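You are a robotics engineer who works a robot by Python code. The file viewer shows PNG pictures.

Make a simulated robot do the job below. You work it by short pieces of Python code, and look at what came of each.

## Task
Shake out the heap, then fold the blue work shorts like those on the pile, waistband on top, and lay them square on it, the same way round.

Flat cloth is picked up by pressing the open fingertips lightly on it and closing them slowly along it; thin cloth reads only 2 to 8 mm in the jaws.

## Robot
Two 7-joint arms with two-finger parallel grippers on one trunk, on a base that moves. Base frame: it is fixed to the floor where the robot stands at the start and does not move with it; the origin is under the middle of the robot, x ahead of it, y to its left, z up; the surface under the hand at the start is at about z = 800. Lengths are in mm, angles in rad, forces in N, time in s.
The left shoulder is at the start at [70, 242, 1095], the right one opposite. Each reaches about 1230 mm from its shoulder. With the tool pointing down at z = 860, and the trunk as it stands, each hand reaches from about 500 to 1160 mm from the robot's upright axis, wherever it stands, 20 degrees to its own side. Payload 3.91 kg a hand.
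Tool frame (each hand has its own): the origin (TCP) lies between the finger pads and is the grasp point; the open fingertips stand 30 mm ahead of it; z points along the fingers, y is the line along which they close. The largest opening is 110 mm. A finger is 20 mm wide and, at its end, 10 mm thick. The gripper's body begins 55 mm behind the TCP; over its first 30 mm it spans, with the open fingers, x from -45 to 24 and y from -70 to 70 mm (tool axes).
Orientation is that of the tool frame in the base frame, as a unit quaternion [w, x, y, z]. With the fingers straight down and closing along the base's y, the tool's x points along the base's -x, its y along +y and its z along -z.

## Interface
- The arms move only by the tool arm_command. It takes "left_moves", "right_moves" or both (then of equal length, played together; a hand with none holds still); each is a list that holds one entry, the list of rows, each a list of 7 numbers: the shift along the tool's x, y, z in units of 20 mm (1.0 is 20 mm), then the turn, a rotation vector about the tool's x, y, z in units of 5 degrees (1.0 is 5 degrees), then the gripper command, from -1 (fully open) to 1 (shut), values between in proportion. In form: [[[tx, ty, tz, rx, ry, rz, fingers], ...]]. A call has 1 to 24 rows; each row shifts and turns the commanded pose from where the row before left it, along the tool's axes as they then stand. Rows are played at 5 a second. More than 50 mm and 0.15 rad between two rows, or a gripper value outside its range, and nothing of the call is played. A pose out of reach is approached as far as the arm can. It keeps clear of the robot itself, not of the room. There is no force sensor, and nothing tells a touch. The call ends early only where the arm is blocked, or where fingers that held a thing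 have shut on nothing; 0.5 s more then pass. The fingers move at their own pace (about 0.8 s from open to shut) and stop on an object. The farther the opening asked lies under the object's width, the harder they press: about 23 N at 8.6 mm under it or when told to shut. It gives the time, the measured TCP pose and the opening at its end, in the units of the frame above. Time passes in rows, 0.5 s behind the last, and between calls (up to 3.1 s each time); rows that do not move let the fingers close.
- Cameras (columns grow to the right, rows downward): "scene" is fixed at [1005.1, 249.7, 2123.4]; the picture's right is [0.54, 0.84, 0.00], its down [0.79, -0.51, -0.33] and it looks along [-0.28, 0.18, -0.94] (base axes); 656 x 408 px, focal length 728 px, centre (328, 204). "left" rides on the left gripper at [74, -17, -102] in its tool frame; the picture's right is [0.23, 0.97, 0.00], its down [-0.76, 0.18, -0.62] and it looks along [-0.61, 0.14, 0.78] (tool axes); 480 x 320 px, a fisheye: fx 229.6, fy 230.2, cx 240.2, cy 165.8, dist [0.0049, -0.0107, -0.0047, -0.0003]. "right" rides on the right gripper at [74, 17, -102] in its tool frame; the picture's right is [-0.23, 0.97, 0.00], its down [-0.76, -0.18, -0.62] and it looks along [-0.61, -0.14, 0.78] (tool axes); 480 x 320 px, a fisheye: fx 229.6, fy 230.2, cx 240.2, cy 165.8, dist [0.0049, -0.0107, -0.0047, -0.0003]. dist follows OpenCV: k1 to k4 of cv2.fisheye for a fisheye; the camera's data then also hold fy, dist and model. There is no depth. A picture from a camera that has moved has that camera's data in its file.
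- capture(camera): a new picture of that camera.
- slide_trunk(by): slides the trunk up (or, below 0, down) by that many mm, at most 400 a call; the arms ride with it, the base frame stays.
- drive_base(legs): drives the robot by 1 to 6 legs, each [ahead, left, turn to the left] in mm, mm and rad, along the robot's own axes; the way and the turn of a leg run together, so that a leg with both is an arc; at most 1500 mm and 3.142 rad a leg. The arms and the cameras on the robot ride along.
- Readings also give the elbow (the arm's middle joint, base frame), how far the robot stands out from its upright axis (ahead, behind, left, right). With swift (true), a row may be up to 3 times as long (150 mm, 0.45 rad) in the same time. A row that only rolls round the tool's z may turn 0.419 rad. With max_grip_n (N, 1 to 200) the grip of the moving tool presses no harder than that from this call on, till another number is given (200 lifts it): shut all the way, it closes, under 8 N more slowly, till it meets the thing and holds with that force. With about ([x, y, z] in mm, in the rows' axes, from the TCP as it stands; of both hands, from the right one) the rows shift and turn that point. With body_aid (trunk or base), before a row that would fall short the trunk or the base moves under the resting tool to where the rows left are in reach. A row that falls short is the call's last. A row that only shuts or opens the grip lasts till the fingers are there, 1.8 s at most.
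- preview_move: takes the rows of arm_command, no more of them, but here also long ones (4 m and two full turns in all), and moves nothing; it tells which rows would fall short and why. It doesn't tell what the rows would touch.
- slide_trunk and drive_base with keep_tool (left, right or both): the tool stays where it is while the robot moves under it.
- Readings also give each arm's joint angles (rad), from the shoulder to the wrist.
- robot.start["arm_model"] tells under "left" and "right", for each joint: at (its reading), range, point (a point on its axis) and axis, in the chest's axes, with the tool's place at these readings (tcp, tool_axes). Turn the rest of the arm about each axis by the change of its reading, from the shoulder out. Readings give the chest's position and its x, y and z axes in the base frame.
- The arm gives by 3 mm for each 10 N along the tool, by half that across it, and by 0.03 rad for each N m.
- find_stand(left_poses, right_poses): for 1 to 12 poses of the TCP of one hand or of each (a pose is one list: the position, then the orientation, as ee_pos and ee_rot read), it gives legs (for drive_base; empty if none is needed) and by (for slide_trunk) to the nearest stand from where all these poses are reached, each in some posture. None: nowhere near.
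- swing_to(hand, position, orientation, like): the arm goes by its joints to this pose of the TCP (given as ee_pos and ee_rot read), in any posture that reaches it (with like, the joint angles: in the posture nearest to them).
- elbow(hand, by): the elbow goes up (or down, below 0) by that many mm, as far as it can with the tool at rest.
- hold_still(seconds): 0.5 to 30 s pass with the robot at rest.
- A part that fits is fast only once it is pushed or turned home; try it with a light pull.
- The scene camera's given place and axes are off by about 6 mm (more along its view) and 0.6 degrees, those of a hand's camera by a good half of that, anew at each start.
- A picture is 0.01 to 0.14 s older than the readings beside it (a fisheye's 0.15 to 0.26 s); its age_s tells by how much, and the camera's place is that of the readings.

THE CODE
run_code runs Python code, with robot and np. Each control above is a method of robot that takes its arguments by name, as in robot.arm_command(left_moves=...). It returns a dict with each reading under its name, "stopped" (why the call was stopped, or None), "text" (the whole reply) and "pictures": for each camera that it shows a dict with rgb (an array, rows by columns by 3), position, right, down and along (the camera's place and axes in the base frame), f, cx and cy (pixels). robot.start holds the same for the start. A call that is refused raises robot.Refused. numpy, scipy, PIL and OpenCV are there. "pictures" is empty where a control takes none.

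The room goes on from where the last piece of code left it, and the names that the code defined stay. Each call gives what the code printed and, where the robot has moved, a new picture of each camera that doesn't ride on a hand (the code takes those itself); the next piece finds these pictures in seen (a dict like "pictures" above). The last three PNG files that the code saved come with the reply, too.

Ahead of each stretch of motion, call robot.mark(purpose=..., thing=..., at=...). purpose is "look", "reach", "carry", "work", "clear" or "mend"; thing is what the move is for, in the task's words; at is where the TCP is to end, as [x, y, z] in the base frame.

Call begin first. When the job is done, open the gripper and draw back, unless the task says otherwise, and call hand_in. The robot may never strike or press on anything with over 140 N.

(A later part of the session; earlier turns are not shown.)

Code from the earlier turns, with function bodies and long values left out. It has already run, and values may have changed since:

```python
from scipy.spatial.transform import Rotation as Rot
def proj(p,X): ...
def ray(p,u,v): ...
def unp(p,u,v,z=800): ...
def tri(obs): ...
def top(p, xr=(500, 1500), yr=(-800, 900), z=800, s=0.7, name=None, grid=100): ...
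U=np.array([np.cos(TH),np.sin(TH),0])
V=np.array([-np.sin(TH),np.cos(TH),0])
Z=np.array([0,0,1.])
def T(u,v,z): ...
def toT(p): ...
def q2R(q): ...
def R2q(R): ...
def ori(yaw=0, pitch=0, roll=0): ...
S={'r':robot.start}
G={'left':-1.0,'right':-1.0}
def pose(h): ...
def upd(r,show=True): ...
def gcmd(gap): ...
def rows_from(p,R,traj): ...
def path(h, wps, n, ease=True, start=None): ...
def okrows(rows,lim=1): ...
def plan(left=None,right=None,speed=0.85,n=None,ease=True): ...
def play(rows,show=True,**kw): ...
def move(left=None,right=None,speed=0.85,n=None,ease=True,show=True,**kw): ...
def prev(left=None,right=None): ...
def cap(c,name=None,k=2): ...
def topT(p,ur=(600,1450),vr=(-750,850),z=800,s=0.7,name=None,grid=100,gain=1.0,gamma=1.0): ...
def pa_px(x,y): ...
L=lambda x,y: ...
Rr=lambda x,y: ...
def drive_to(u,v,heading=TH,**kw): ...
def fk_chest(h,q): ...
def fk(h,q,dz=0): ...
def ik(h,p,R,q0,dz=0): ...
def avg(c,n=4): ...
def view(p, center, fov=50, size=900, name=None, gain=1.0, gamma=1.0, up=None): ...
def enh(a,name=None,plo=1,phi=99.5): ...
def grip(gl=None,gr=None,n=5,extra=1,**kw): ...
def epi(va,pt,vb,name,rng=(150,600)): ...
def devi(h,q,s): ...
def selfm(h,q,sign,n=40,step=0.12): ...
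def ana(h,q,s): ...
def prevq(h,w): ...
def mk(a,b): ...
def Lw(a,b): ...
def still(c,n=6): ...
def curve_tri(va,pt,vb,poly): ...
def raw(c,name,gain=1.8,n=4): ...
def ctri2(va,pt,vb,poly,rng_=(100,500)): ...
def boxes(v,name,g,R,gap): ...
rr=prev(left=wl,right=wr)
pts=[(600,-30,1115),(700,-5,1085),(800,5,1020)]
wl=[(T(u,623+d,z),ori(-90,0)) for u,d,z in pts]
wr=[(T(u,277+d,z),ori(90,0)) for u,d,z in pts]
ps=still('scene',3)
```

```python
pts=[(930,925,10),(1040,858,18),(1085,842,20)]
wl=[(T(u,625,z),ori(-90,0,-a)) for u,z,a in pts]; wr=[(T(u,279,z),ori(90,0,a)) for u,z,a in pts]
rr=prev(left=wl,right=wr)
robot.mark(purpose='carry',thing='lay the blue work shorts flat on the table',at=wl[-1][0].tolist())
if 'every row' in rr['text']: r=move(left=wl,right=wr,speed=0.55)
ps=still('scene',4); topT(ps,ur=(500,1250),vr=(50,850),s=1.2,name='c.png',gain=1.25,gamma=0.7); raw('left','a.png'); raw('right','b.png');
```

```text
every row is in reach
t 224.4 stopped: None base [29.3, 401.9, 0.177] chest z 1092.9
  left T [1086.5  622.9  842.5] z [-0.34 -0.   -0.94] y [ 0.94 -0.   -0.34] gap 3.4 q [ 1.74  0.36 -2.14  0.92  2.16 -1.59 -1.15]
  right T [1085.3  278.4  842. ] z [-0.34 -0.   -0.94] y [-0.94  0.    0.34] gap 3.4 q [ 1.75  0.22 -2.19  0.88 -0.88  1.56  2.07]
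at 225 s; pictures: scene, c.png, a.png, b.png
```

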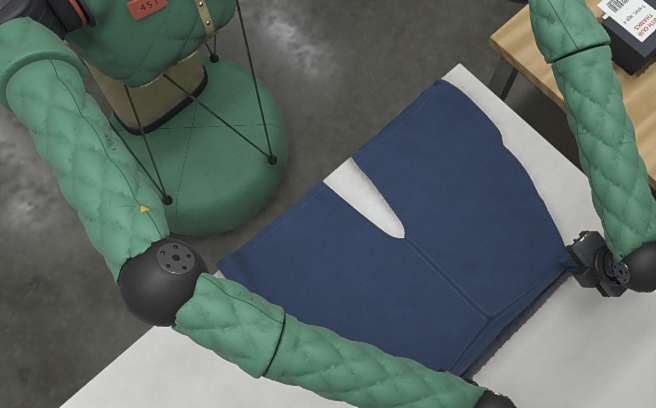

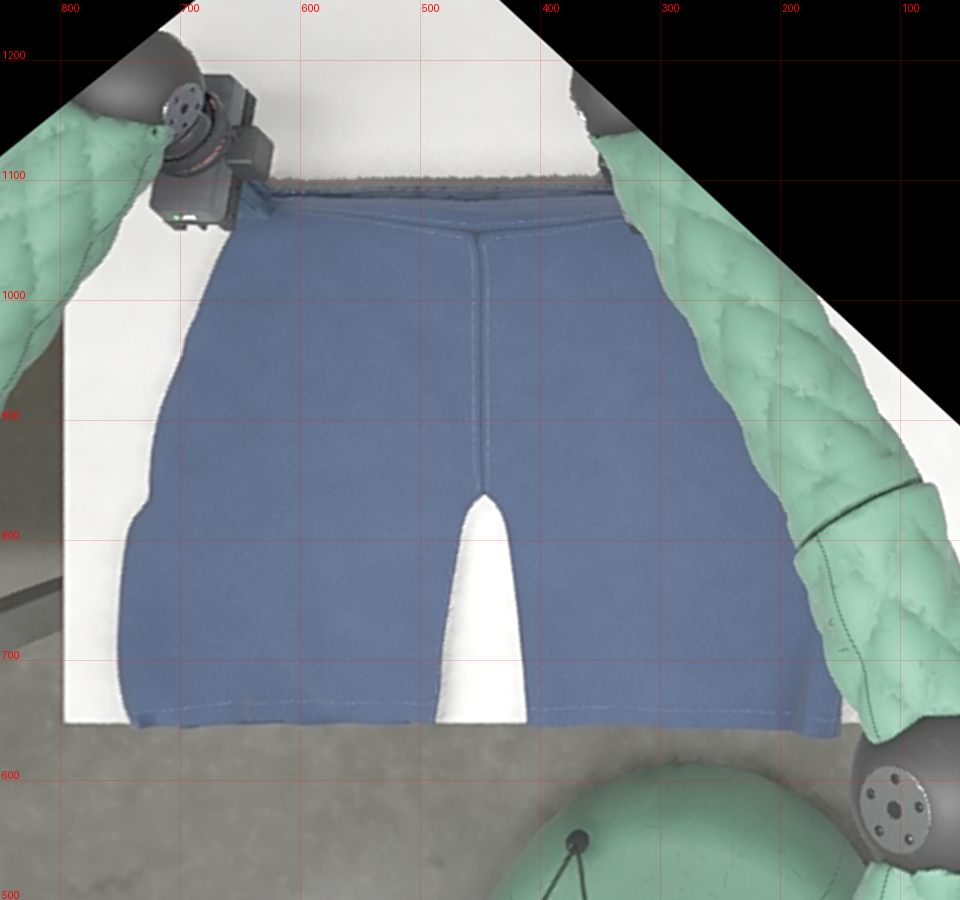

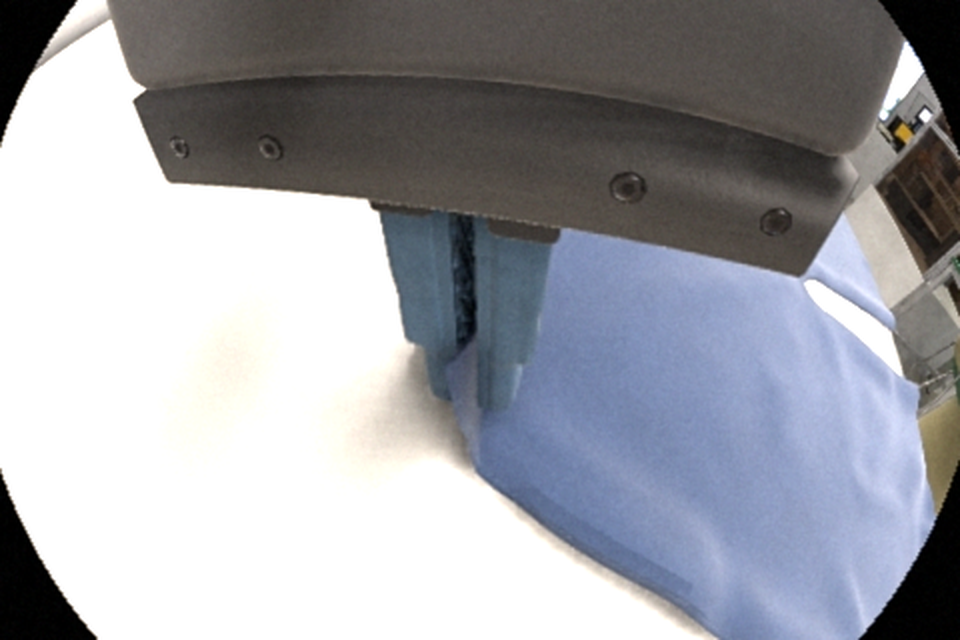

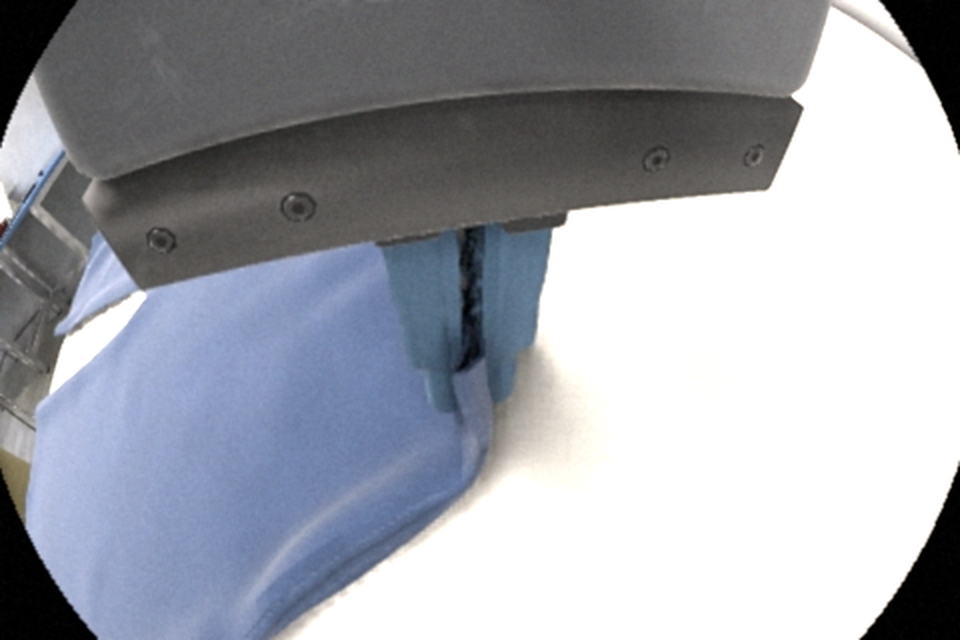

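```python
Rr0=pose('right')[1]
w=[(T(1103,277,875),Rr0,gcmd(45)),(T(1060,330,960),ori(115,0,10),gcmd(55)),(T(760,620,960),ori(170,0),gcmd(62)),(T(672,735,905),ori(180,0))]
rr=prev(right=w+[(T(670,735,830),ori(180,0))]); print(S['r']['left_elbow'])
robot.mark(purpose='clear',thing='right waistband corner of the shorts',at=w[0][0].tolist())
r=grip(gr=gcmd(45),n=2,extra=1,show=False)
if 'every row' in rr['text']:
    robot.mark(purpose='reach',thing='outer hem corner of the left leg',at=T(670,735,830).tolist())
    r=move(right=w,speed=0.8)
ps=still('scene',4); topT(ps,ur=(500,1250),vr=(50,850),s=1.2,name='c.png',gain=1.25,gamma=0.7); raw('left','a.png'); pr=raw('right','b.png');
```

```text
right hand would fall short: row 4, 5 (row 4: the arm would meet the other arm; short by 41.0 mm and 0.052 rad; another posture of the arm reaches the last pose; with body_aid the robot looks for a place from which the rows are in reach)
[537.0, 905.0, 1163.0]
at 226 s; pictures: scene, c.png, a.png, b.png
```

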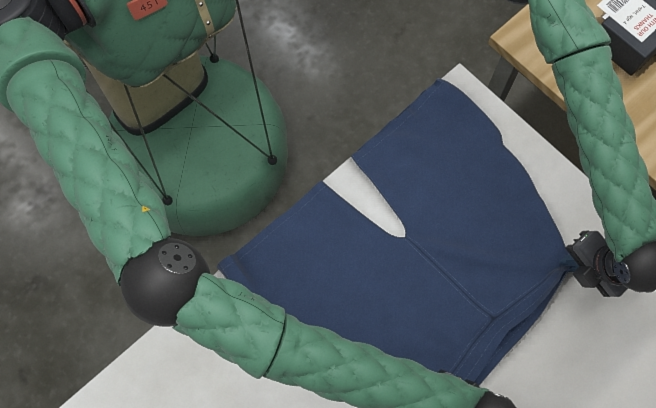

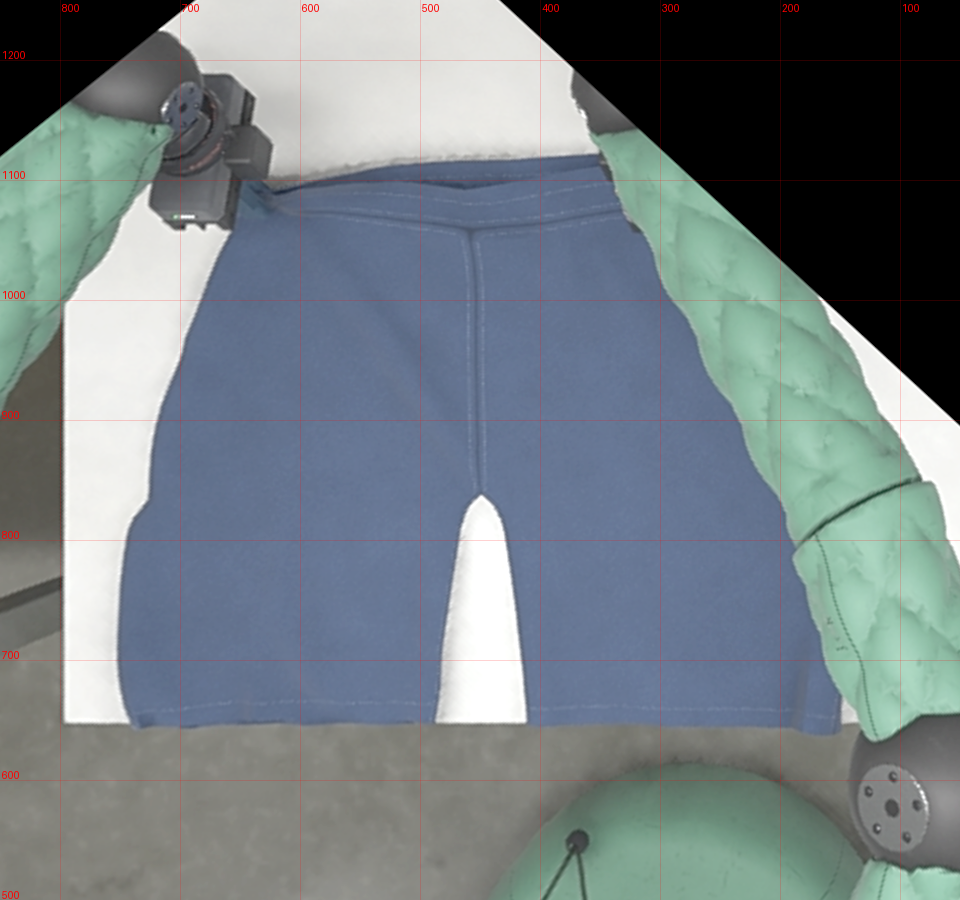

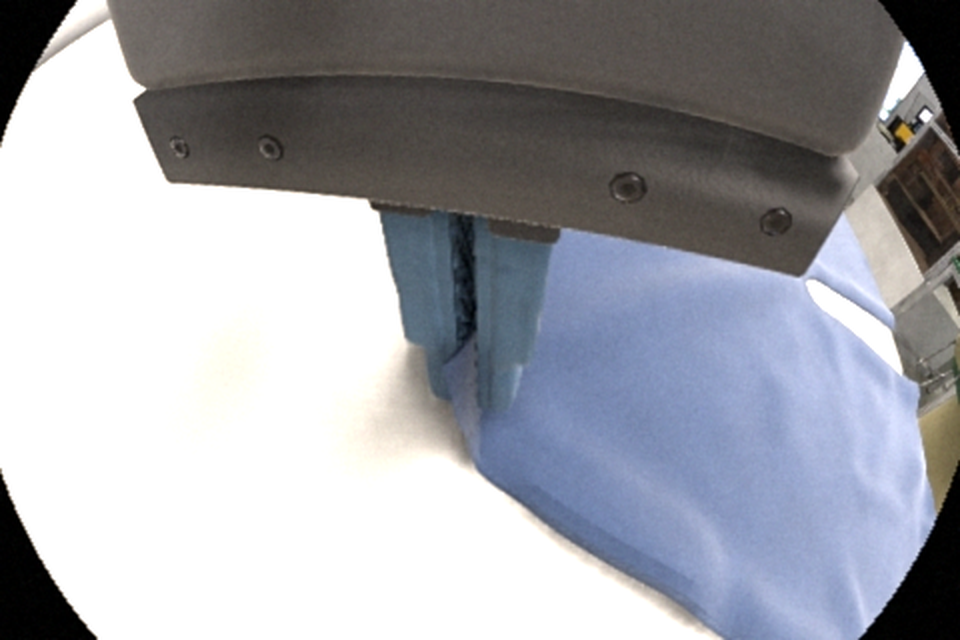

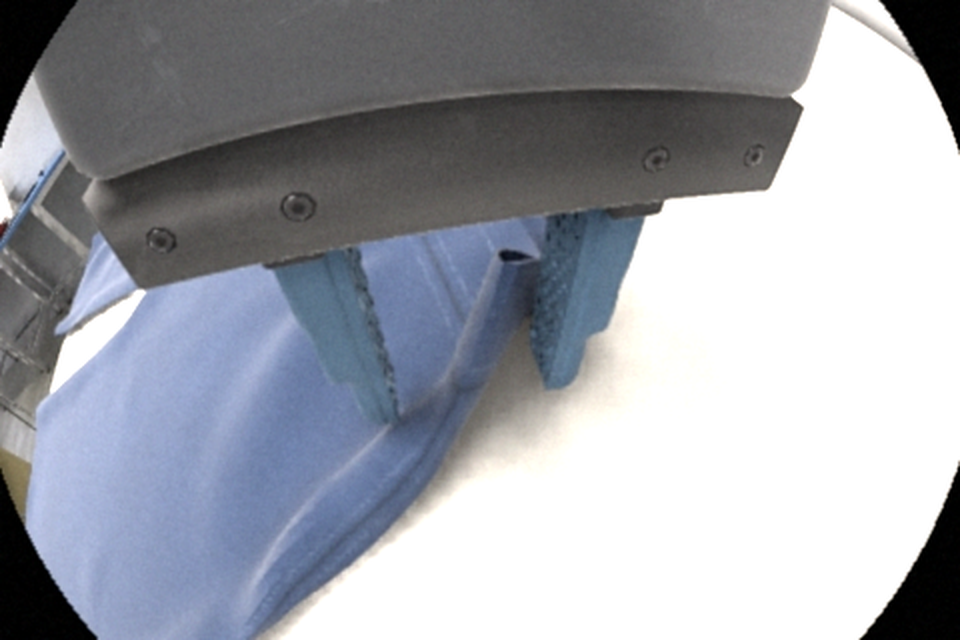

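```python
for yaw in (180,165):
  for pit in(-20,-30,-40,-50):
    Rh=ori(yaw,pit); zz=Rh.as_matrix()[:,2]; tip=T(668,735,803)
    w=[(T(1103,277,875),Rr0),(T(1060,330,960),ori(115,0,10)),(T(740,560,930),ori(yaw-10,pit*0.8)),(tip-zz*30+Z*55,Rh),(tip-zz*30,Rh)]
    print(yaw,pit,prevq('right',w)[:150])
```

```text
180 -20 right hand would fall short: row 4 (row 4: the arm would meet the other arm; short by 50.0 mm and 0.052 rad; another posture of the arm reaches the la
180 -30 right hand would fall short: row 4, 5 (row 4: the arm would meet the other arm; short by 54.0 mm and 0.052 rad; another posture of the arm reaches the
180 -40 every row is in reach
180 -50 every row is in reach
165 -20 right hand would fall short: row 4, 5 (row 4: the arm would meet the other arm; short by 70.0 mm and 0.07 rad; another posture of the arm reaches the 
165 -30 right hand would fall short: row 4, 5 (row 4: the arm would meet the other arm; short by 85.0 mm and 0.087 rad; another posture of the arm reaches the
165 -40 right hand would fall short: row 4, 5 (row 4: the arm would meet the other arm; short by 91.0 mm and 0.087 rad; another posture of the arm reaches the
165 -50 every row is in reach
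at 226 s; pictures: scene
```

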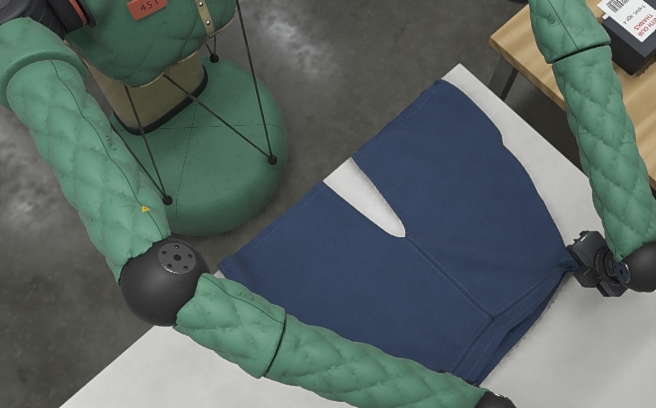

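```python
def Ru(a): return Rot.from_rotvec(U*np.radians(a))
Rh=ori(180,-42); zh=Rh.as_matrix()[:,2]
def tipP(t,R): return t-30*R.as_matrix()[:,2]
print(toT((Ru(45)*Rh).as_matrix()[:,2]))
pl_,Rl_=pose('left')
def foldwps():
    L=[];Rr_=[]
    for (vl,zl,yl,tl),(vr,zr,ar) in zip([(560,885,-62,16),(470,935,-12,8),(380,905,45,8),(305,850,82,10),(282,822,90,10)],
                                        [(615,895,12),(480,1015,28),(350,985,40),(235,870,48),(195,822,50)]):
        R=Rot.from_rotvec(V*np.radians(tl))*ori(yl,0); L.append((tipP(T(1075,vl,zl),R),R))
        R=Ru(ar)*Rh; Rr_.append((tipP(T(662,vr,zr),R),R))
    return L,Rr_
L,Rr_=foldwps(); print(toT(L[-1][1].as_matrix()[:,2]))
tip=T(662,733,807)
wr=[(T(1103,277,875),Rr0),(T(1060,330,960),ori(115,0,10)),(T(740,560,930),ori(170,-34)),(tipP(tip,Rh)+Z*55,Rh),(tipP(tip,Rh),Rh)]
prev(left=[(pl_,Rl_)]*5+L,right=wr+Rr_);
```

```text
[ 0.66913061  0.52548275 -0.52548275]
[-1.73648178e-01  4.94513988e-18 -9.84807753e-01]
right hand would fall short: row 8, 9, 10 (row 8: joint 4 at its end (1 is at the shoulder); short by 89.0 mm and 0.14 rad; the last pose is in reach with the trunk moved by 50.0 mm; with body_aid the robot looks for a place from which the rows are in reach)
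at 226 s; pictures: scene
```

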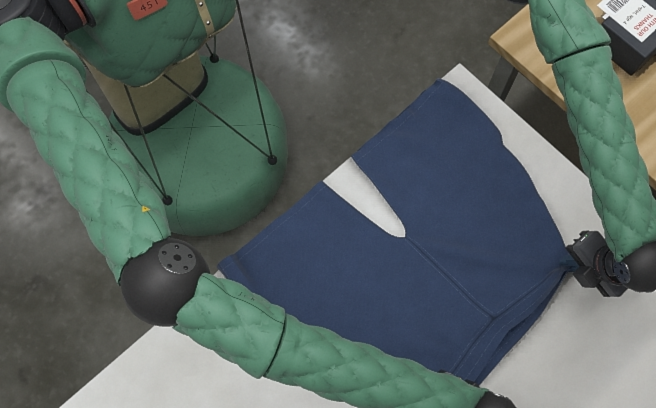

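```python
def foldwps():
    L=[];Rr_=[]
    for (vl,zl,yl,tl),(vr,zr,ar,pr_) in zip([(560,885,-62,16),(470,935,-12,8),(380,905,45,8),(305,850,82,10),(282,822,90,10)],
                                        [(615,895,12,-38),(480,1015,26,-22),(350,985,38,-14),(235,870,46,-14),(195,822,48,-16)]):
        R=Rot.from_rotvec(V*np.radians(tl))*ori(yl,0); L.append((tipP(T(1075,vl,zl),R),R))
        R=Ru(ar)*ori(180,pr_); Rr_.append((tipP(T(662,vr,zr),R),R))
    return L,Rr_
L,Rr_=foldwps()
rr=prev(left=[(pl_,Rl_)]*5+L,right=wr+Rr_)
if 'every row' in rr['text']:
    robot.mark(purpose='reach',thing='outer hem corner of the left leg',at=tipP(tip,Rh).tolist())
    w=[(T(1105,277,872),Rr0,gcmd(50)),(T(1065,325,950),ori(115,0,10),gcmd(55)),(T(760,560,930),ori(170,-34),gcmd(62)),(tipP(tip,Rh)+Z*55,Rh)]
    r=move(right=w,speed=0.8)
ps=still('scene',4); topT(ps,ur=(500,1250),vr=(50,850),s=1.2,name='c.png',gain=1.25,gamma=0.7); pr=raw('right','b.png',1.3);
topT(pr,ur=(600,800),vr=(600,820),z=803,s=4,grid=20,name='a.png',gain=1.25,gamma=0.7)
```

```text
every row is in reach
t 232.0 stopped: None base [29.4, 401.9, 0.177] chest z 1094.0
  left T [1086.5  624.4  841.9] z [-0.34 -0.   -0.94] y [ 0.94 -0.   -0.34] gap 3.4 q [ 1.74  0.36 -2.14  0.91  2.16 -1.59 -1.16]
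  right T [642.8 733.4 885.8] z [ 0.67  0.   -0.75] y [-0.01 -1.   -0.01] gap 60.3 q [ 1.72 -0.19 -1.78  1.89 -2.15  1.67  2.12]
at 232 s; pictures: scene, c.png, b.png, a.png
```

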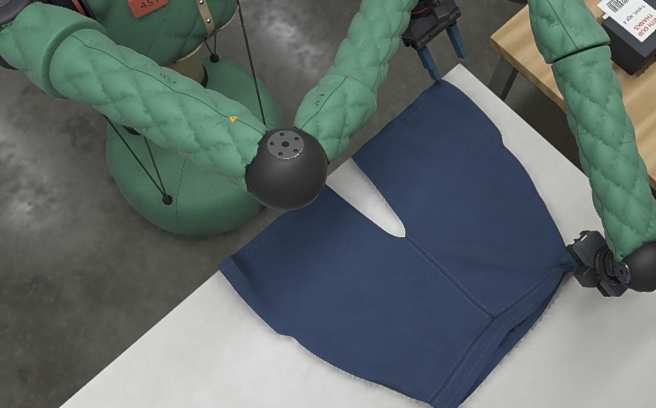

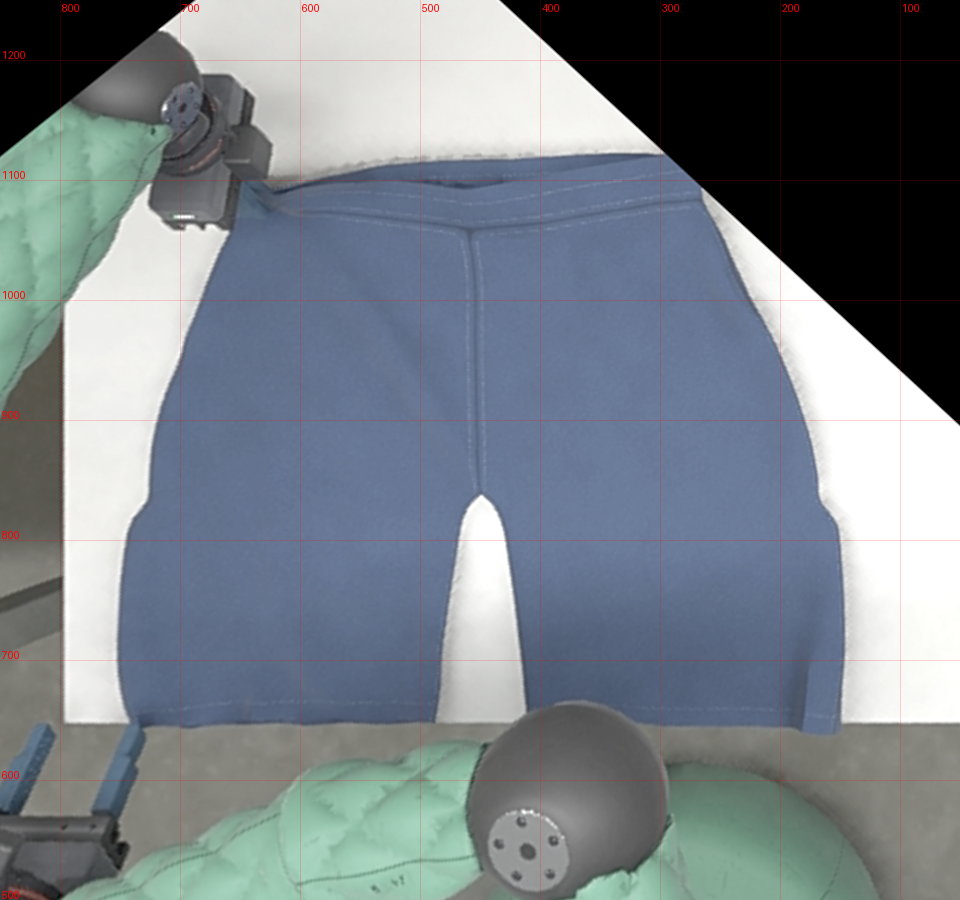

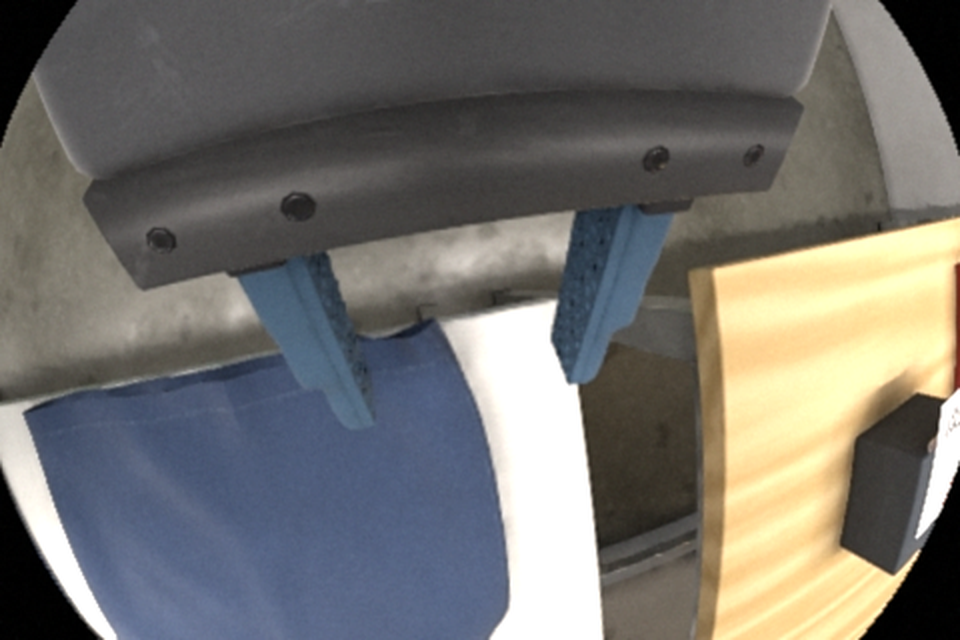

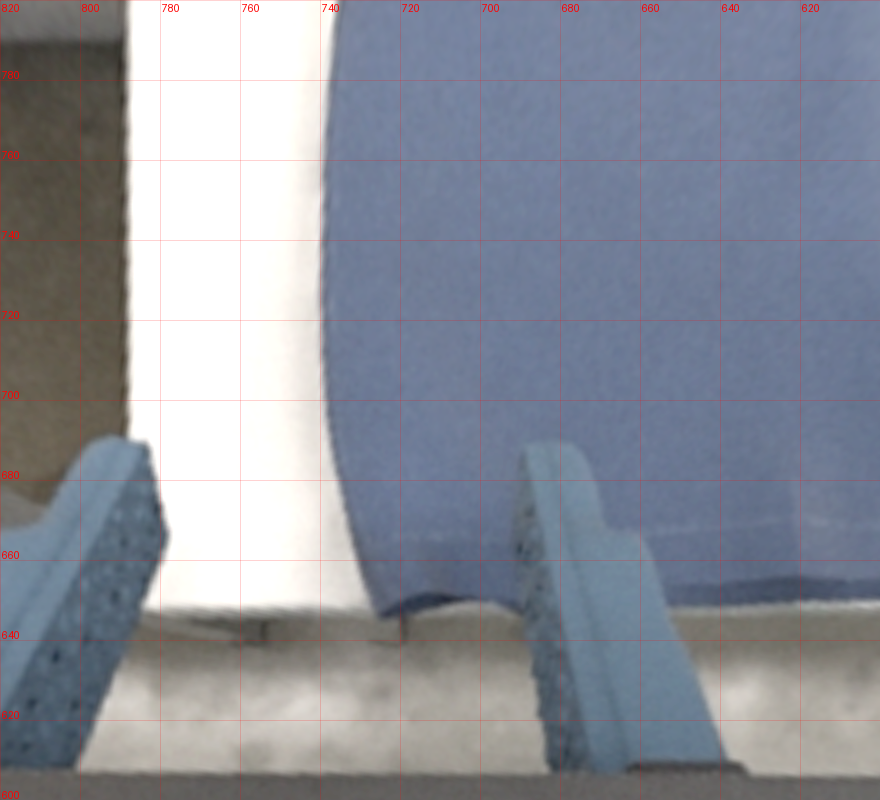

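```python
tip=T(675,719,807.5)
robot.mark(purpose='reach',thing='outer hem corner of the left leg',at=tipP(tip,Rh).tolist())
r=move(right=[(tipP(tip,Rh)+Z*20,Rh),(tipP(tip,Rh),Rh)],speed=0.45)
pr=raw('right','a.png',1.5,2)
robot.mark(purpose='work',thing='pinch the hem corner of the shorts',at=(tipP(tip,Rh)-V*24).tolist())
r=move(right=[(tipP(tip,Rh)-V*24,Rh,1.0)],n=6,ease=False)
pr=raw('right','b.png',1.5)
ps=still('scene',4); topT(ps,ur=(500,1250),vr=(50,850),s=1.2,name='c.png',gain=1.25,gamma=0.7);
```

```text
t 233.3 stopped: None base [29.4, 401.9, 0.177] chest z 1094.0
  left T [1086.2  624.7  842.3] z [-0.34 -0.   -0.94] y [ 0.94 -0.   -0.34] gap 3.4 q [ 1.74  0.36 -2.14  0.91  2.16 -1.59 -1.16]
  right T [654.7 718.9 831.2] z [ 0.67  0.   -0.74] y [ 0. -1.  0.] gap 60.1 q [ 1.68 -0.18 -1.87  1.89 -2.22  1.62  2.14]
t 235.1 stopped: None base [29.4, 401.9, 0.177] chest z 1093.9
  left T [1086.3  625.   841.9] z [-0.34 -0.   -0.94] y [ 0.94 -0.   -0.34] gap 3.4 q [ 1.74  0.36 -2.14  0.9   2.16 -1.59 -1.16]
  right T [655.  695.6 830.9] z [ 0.67 -0.   -0.74] y [ 0. -1.  0.] gap 3.6 q [ 1.68 -0.14 -1.87  1.93 -2.22  1.63  2.15]
at 235 s; pictures: scene, a.png, b.png, c.png
```

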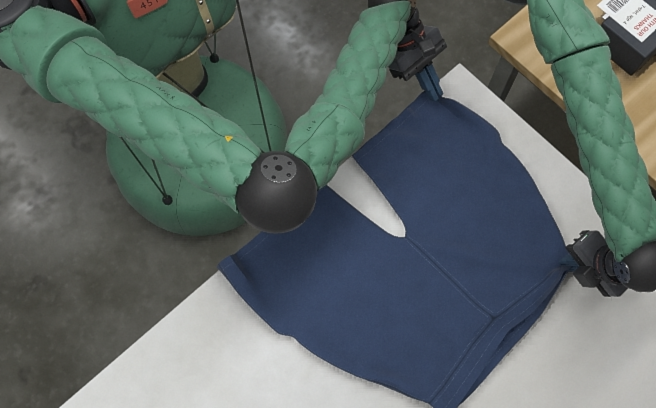

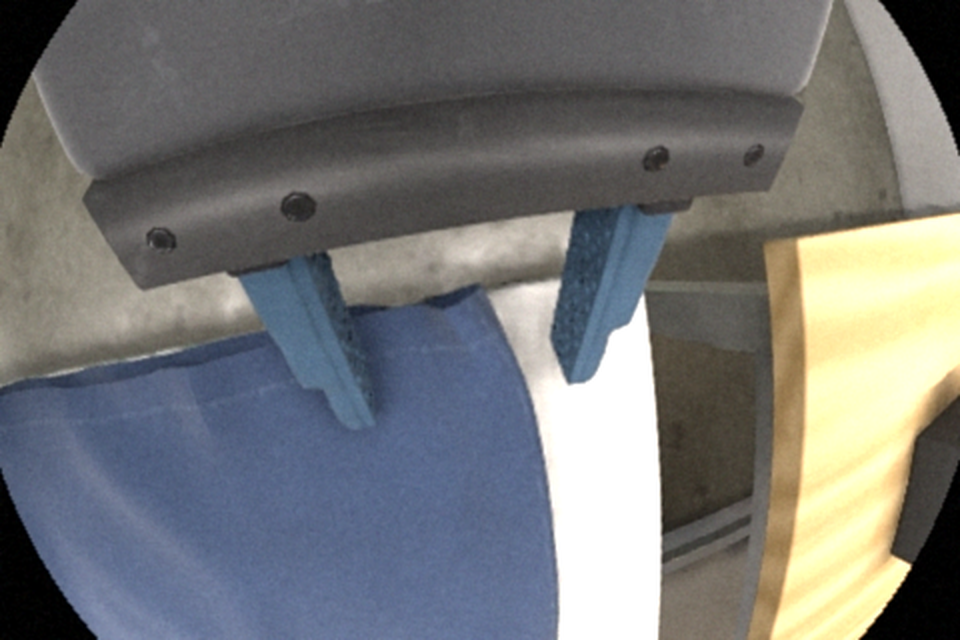

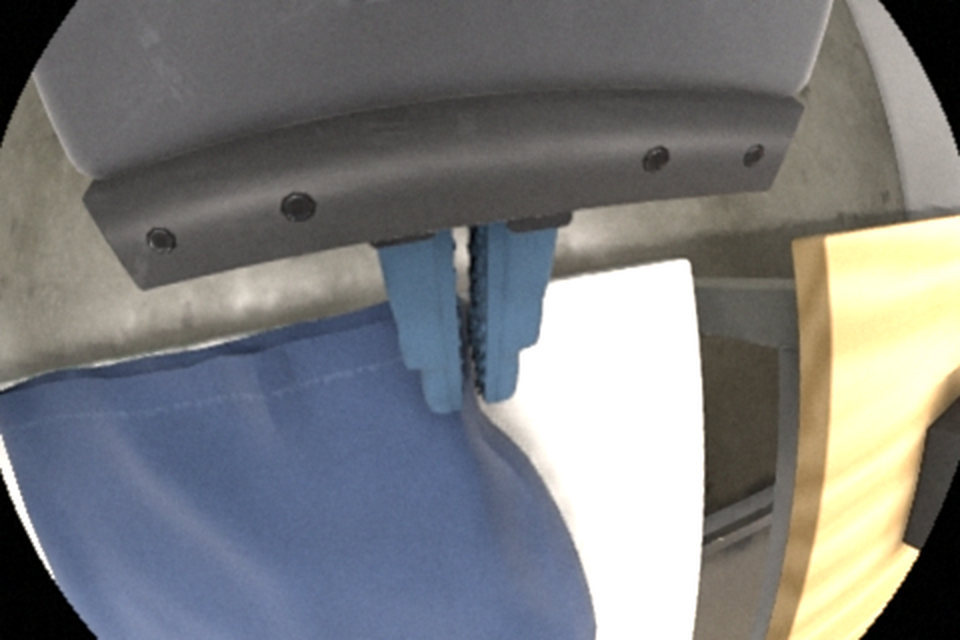

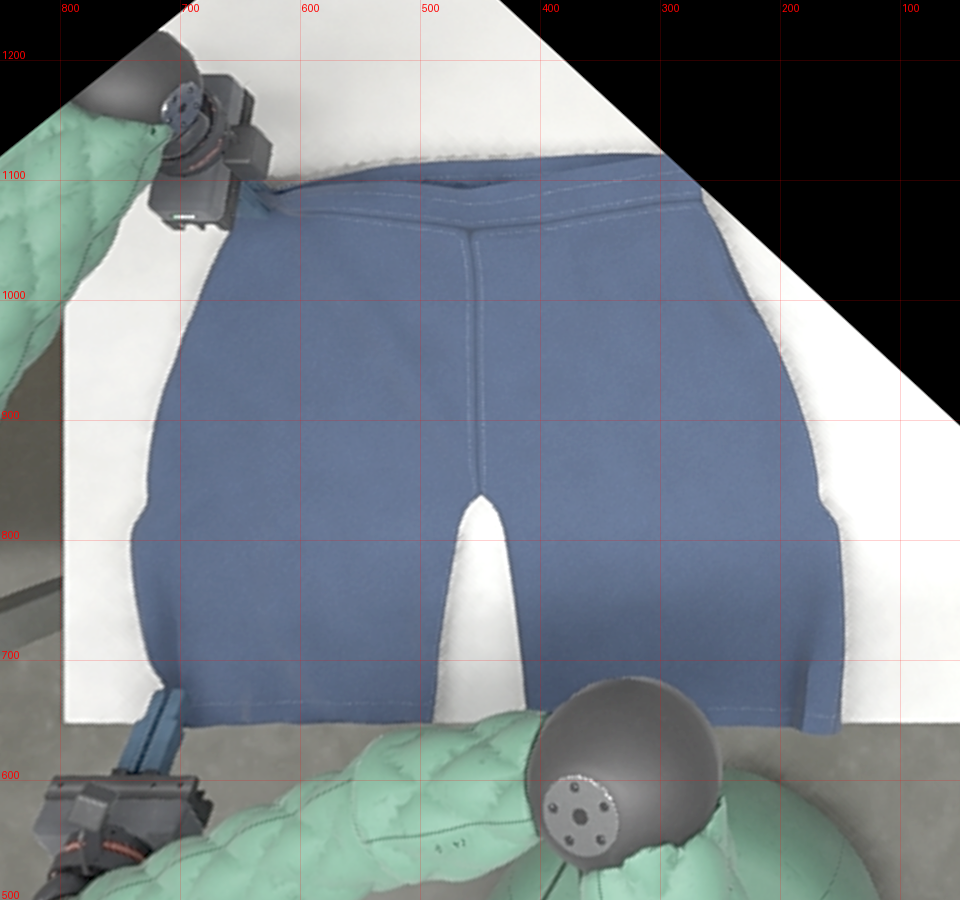

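```python
def foldwps():
    L=[];Rr_=[]
    for (vl,zl,yl,tl),(vr,zr,ar,pr_) in zip([(565,880,-64,16),(475,930,-14,8),(380,905,45,8),(305,852,82,10),(277,824,90,10)],
                                        [(612,890,12,-38),(480,1010,26,-22),(345,985,38,-14),(232,872,46,-14),(190,824,48,-16)]):
        R=Rot.from_rotvec(V*np.radians(tl))*ori(yl,0); L.append((tipP(T(1077,vl,zl),R),R))
        R=Ru(ar)*ori(180,pr_); Rr_.append((tipP(T(675,vr,zr),R),R))
    return L,Rr_
L,Rr_=foldwps()
def sync(WL,WR,ns):
    # both hands pass their k-th waypoints at the same row
    from scipy.interpolate import PchipInterpolator
    t=np.r_[0,np.cumsum(ns)]; N=int(t[-1]); tt=np.arange(1,N+1,dtype=float); rows={}
    for h,w in(('left',WL),('right',WR)):
        if not w: continue
        p,R=pose(h); ps=[p]+[x[0] for x in w]; Rs=[R]+[x[1] for x in w]; gs=[G[h]]
        for x in w: gs.append(x[2] if len(x)>2 else gs[-1])
        f=PchipInterpolator(np.r_[-1,t,N+1],np.array([ps[0]]+ps+[ps[-1]])); tr=[]
        for x in tt:
            i=int(np.searchsorted(t,x-1e-9)-1); a=(x-t[i])/(t[i+1]-t[i])
            tr.append((f(x),Rs[i]*Rot.from_rotvec((Rs[i].inv()*Rs[i+1]).as_rotvec()*a),float(gs[i]+(gs[i+1]-gs[i])*a)))
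        rows[h]=rows_from(p,R,tr)
    return rows
rows=sync(L,Rr_,[5,7,8,5,4]); print({h:okrows(x) for h,x in rows.items()})
rr=prev(left=L,right=Rr_)
robot.mark(purpose='work',thing='fold the blue work shorts leg on leg',at=L[-1][0].tolist())
if 'every row' in rr['text'] and all(okrows(x) for x in rows.values()): r=play(rows)
ps=still('scene',4); topT(ps,ur=(550,1250),vr=(50,650),s=1.4,name='c.png',gain=1.25,gamma=0.7); raw('left','a.png',1.5); raw('right','b.png',1.5);
```

```text
{'left': True, 'right': True}
every row is in reach
t 243.0 stopped: None base [29.4, 401.9, 0.177] chest z 1093.7
  left T [1082.9  274.7  854.2] z [-0.18  0.   -0.98] y [-0.98 -0.    0.18] gap 3.6 q [ 1.72 -0.07 -2.12  0.73  2.2  -1.46  2.24]
  right T [667.9 167.7 840.9] z [ 0.27  0.72 -0.64] y [ 0.   -0.67 -0.74] gap 3.4 q [ 1.27  1.35 -1.55  2.37 -1.58  0.58  1.02]
at 243 s; pictures: scene, c.png, a.png, b.png
```

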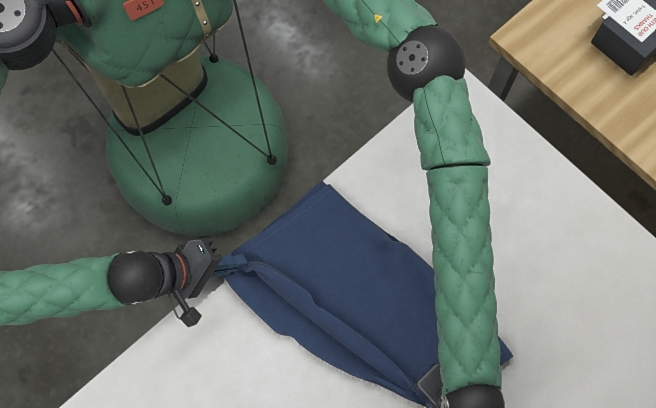

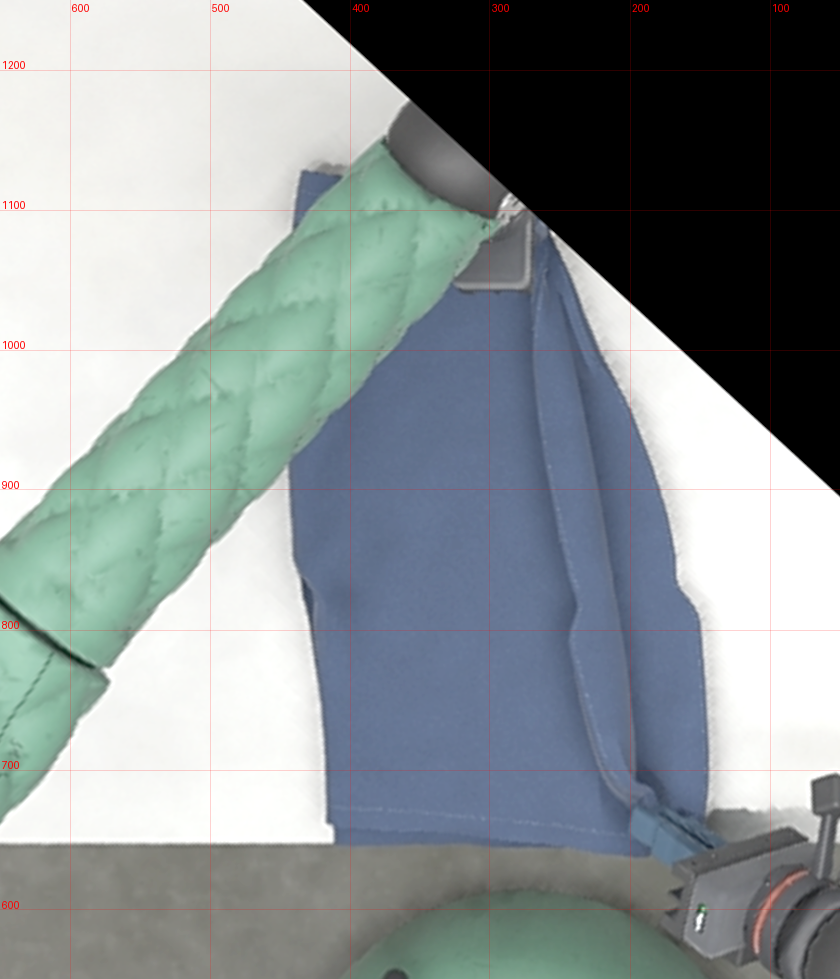

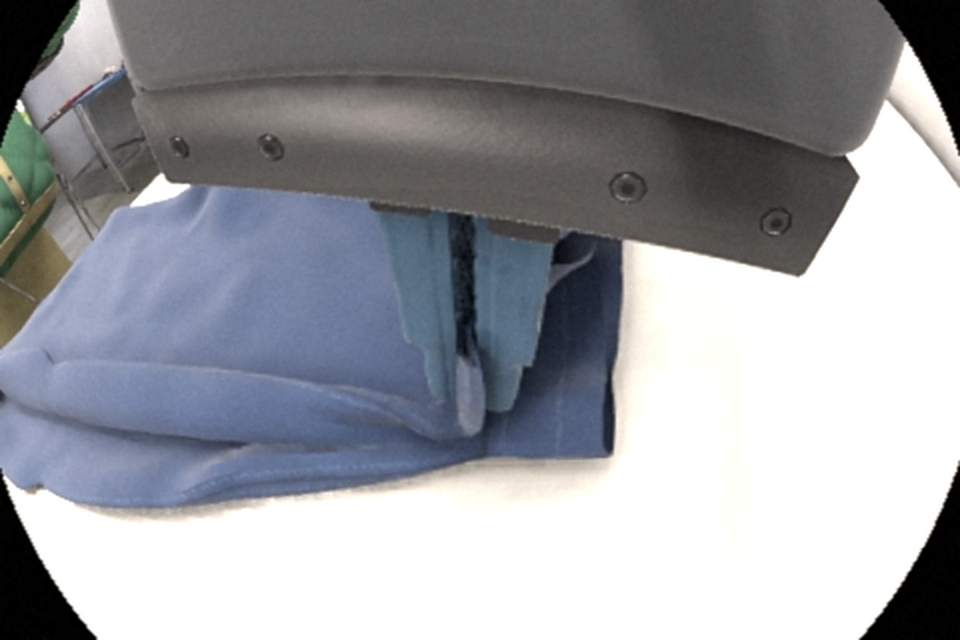

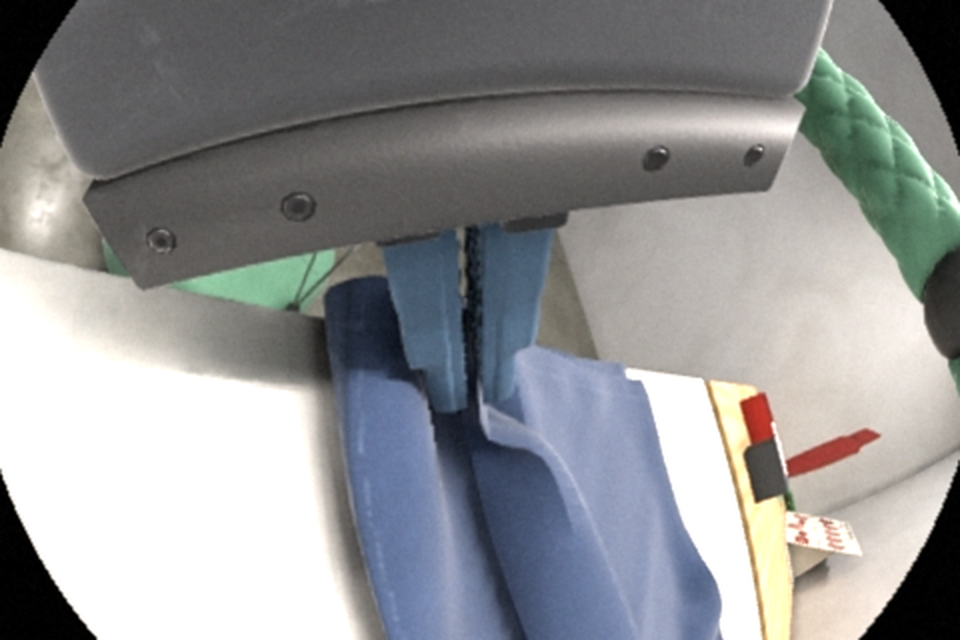

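```python
pL,RL=pose('left'); pR,RR=pose('right')
wl=[(pL+U*6-Z*2,RL,gcmd(36)),(pL+U*26+Z*20,RL,gcmd(46)),(pL+U*20+Z*85+V*20,RL,gcmd(50))]
wr=[(pR+Z*5-V*4,RR,gcmd(26)),(pR+Z*14-V*45,RR,gcmd(34)),(pR+Z*80-V*85+U*30,Ru(35)*ori(170,-10),gcmd(50))]
rr=prev(left=wl,right=wr)
robot.mark(purpose='clear',thing='blue work shorts, folded leg on leg',at=wl[-1][0].tolist())
if 'every row' in rr['text']: r=play(sync(wl,wr,[3,3,4]))
ps=still('scene',4); topT(ps,ur=(550,1250),vr=(50,650),s=1.4,name='c.png',gain=1.25,gamma=0.7); raw('left','a.png',1.5); raw('right','b.png',1.5);
```

```text
every row is in reach
t 251.1 stopped: None base [29.4, 401.9, 0.177] chest z 1094.2
  left T [1103.3  297.3  938.6] z [-0.18  0.   -0.98] y [-0.98 -0.    0.18] gap 49.6 q [ 1.78 -0.07 -2.09  0.65  2.23 -1.56  2.19]
  right T [698.1  82.8 920.6] z [ 0.17  0.54 -0.82] y [-0.18 -0.8  -0.57] gap 49.9 q [ 1.45  1.39 -1.46  2.27 -1.35  1.02  1.04]
at 251 s; pictures: scene, c.png, a.png, b.png
```

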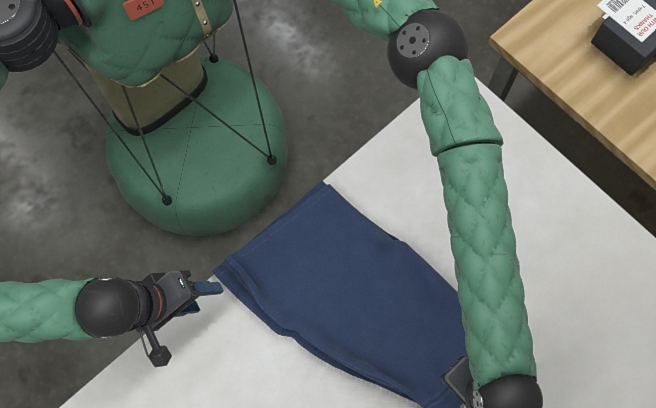

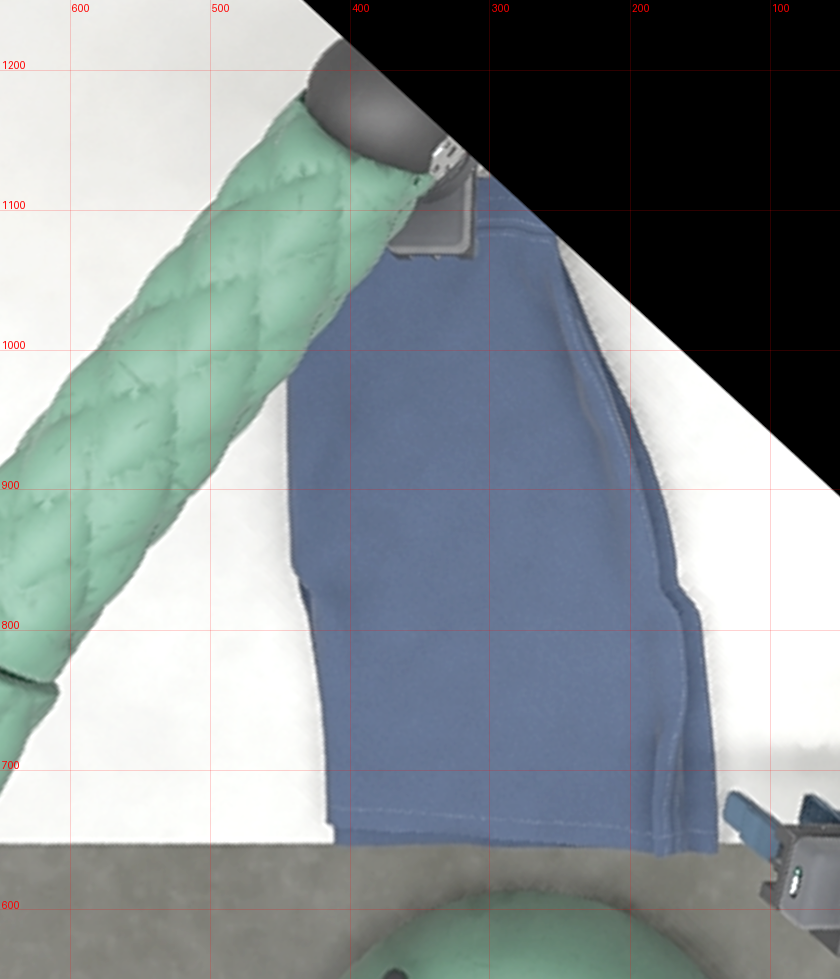

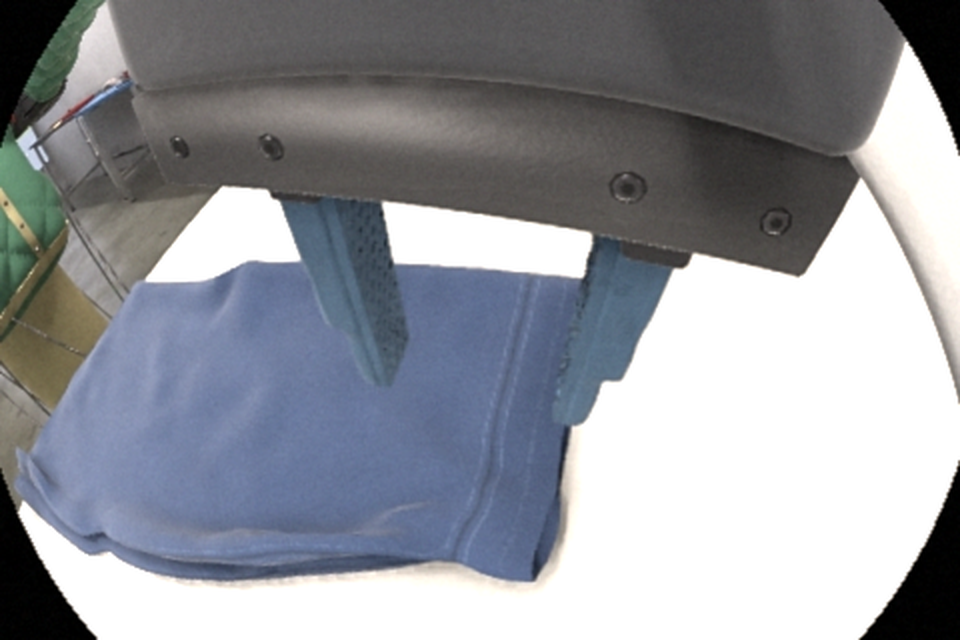

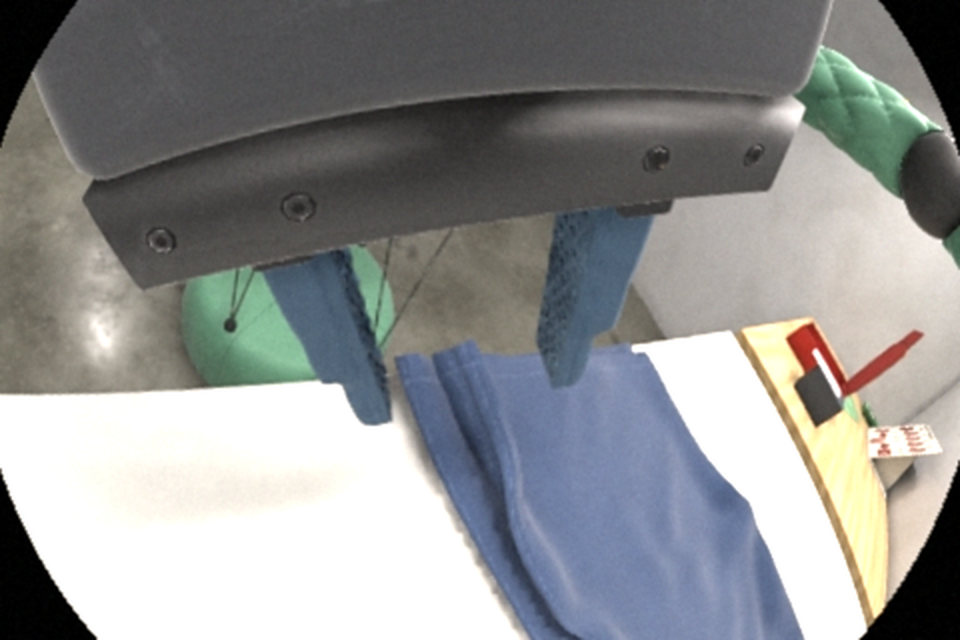

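```python
def Rv(a): return Rot.from_rotvec(-V*np.radians(a))   # a>0: fingers lean ahead
print(toT((Rv(60)*ori(90)).as_matrix()[:,2]))
for yl,yr in((-90,90),(90,90),(-90,270)):
    seq=[(853,930,0),(853,830,0),(900,1150,0),(1070,1120,0),(930,980,30),(800,880,62)]
    wl=[(T(980,370,960),ori(0 if yl<0 else 90))]+[(T(u,412,z),Rv(a)*ori(yl)) for u,z,a in seq]
    wr=[(T(780,140,950),ori(130 if yr==90 else 220))]+[(T(u,190,z),Rv(a)*ori(yr)) for u,z,a in seq]
    print(yl,yr,end=' '); prev(left=wl,right=wr)
pl=still('left',8); topT(pl,ur=(600,1200),vr=(100,500),z=812,s=1.8,grid=50,name='a.png',gain=1.25,gamma=0.7);
```

```text
[ 8.66025404e-01 -3.81011738e-17 -5.00000000e-01]
-90 90 right hand would fall short: row 7 (row 7: joint 5, 7 at its end (1 is at the shoulder); short by 8.0 mm and 0.035 rad; another posture of the arm reaches the last pose; with body_aid the robot looks for a place from which the rows are in reach)
90 90 right hand would fall short: row 7 (row 7: joint 5, 7 at its end (1 is at the shoulder); short by 8.0 mm and 0.035 rad; another posture of the arm reaches the last pose; with body_aid the robot looks for a place from which the rows are in reach)
-90 270 right hand would fall short: row 7 (row 7: joint 5 at its end (1 is at the shoulder); short by 6.0 mm and 0.017 rad; another posture of the arm reaches the last pose; with body_aid the robot looks for a place from which the rows are in reach)
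at 251 s; pictures: scene, a.png
```

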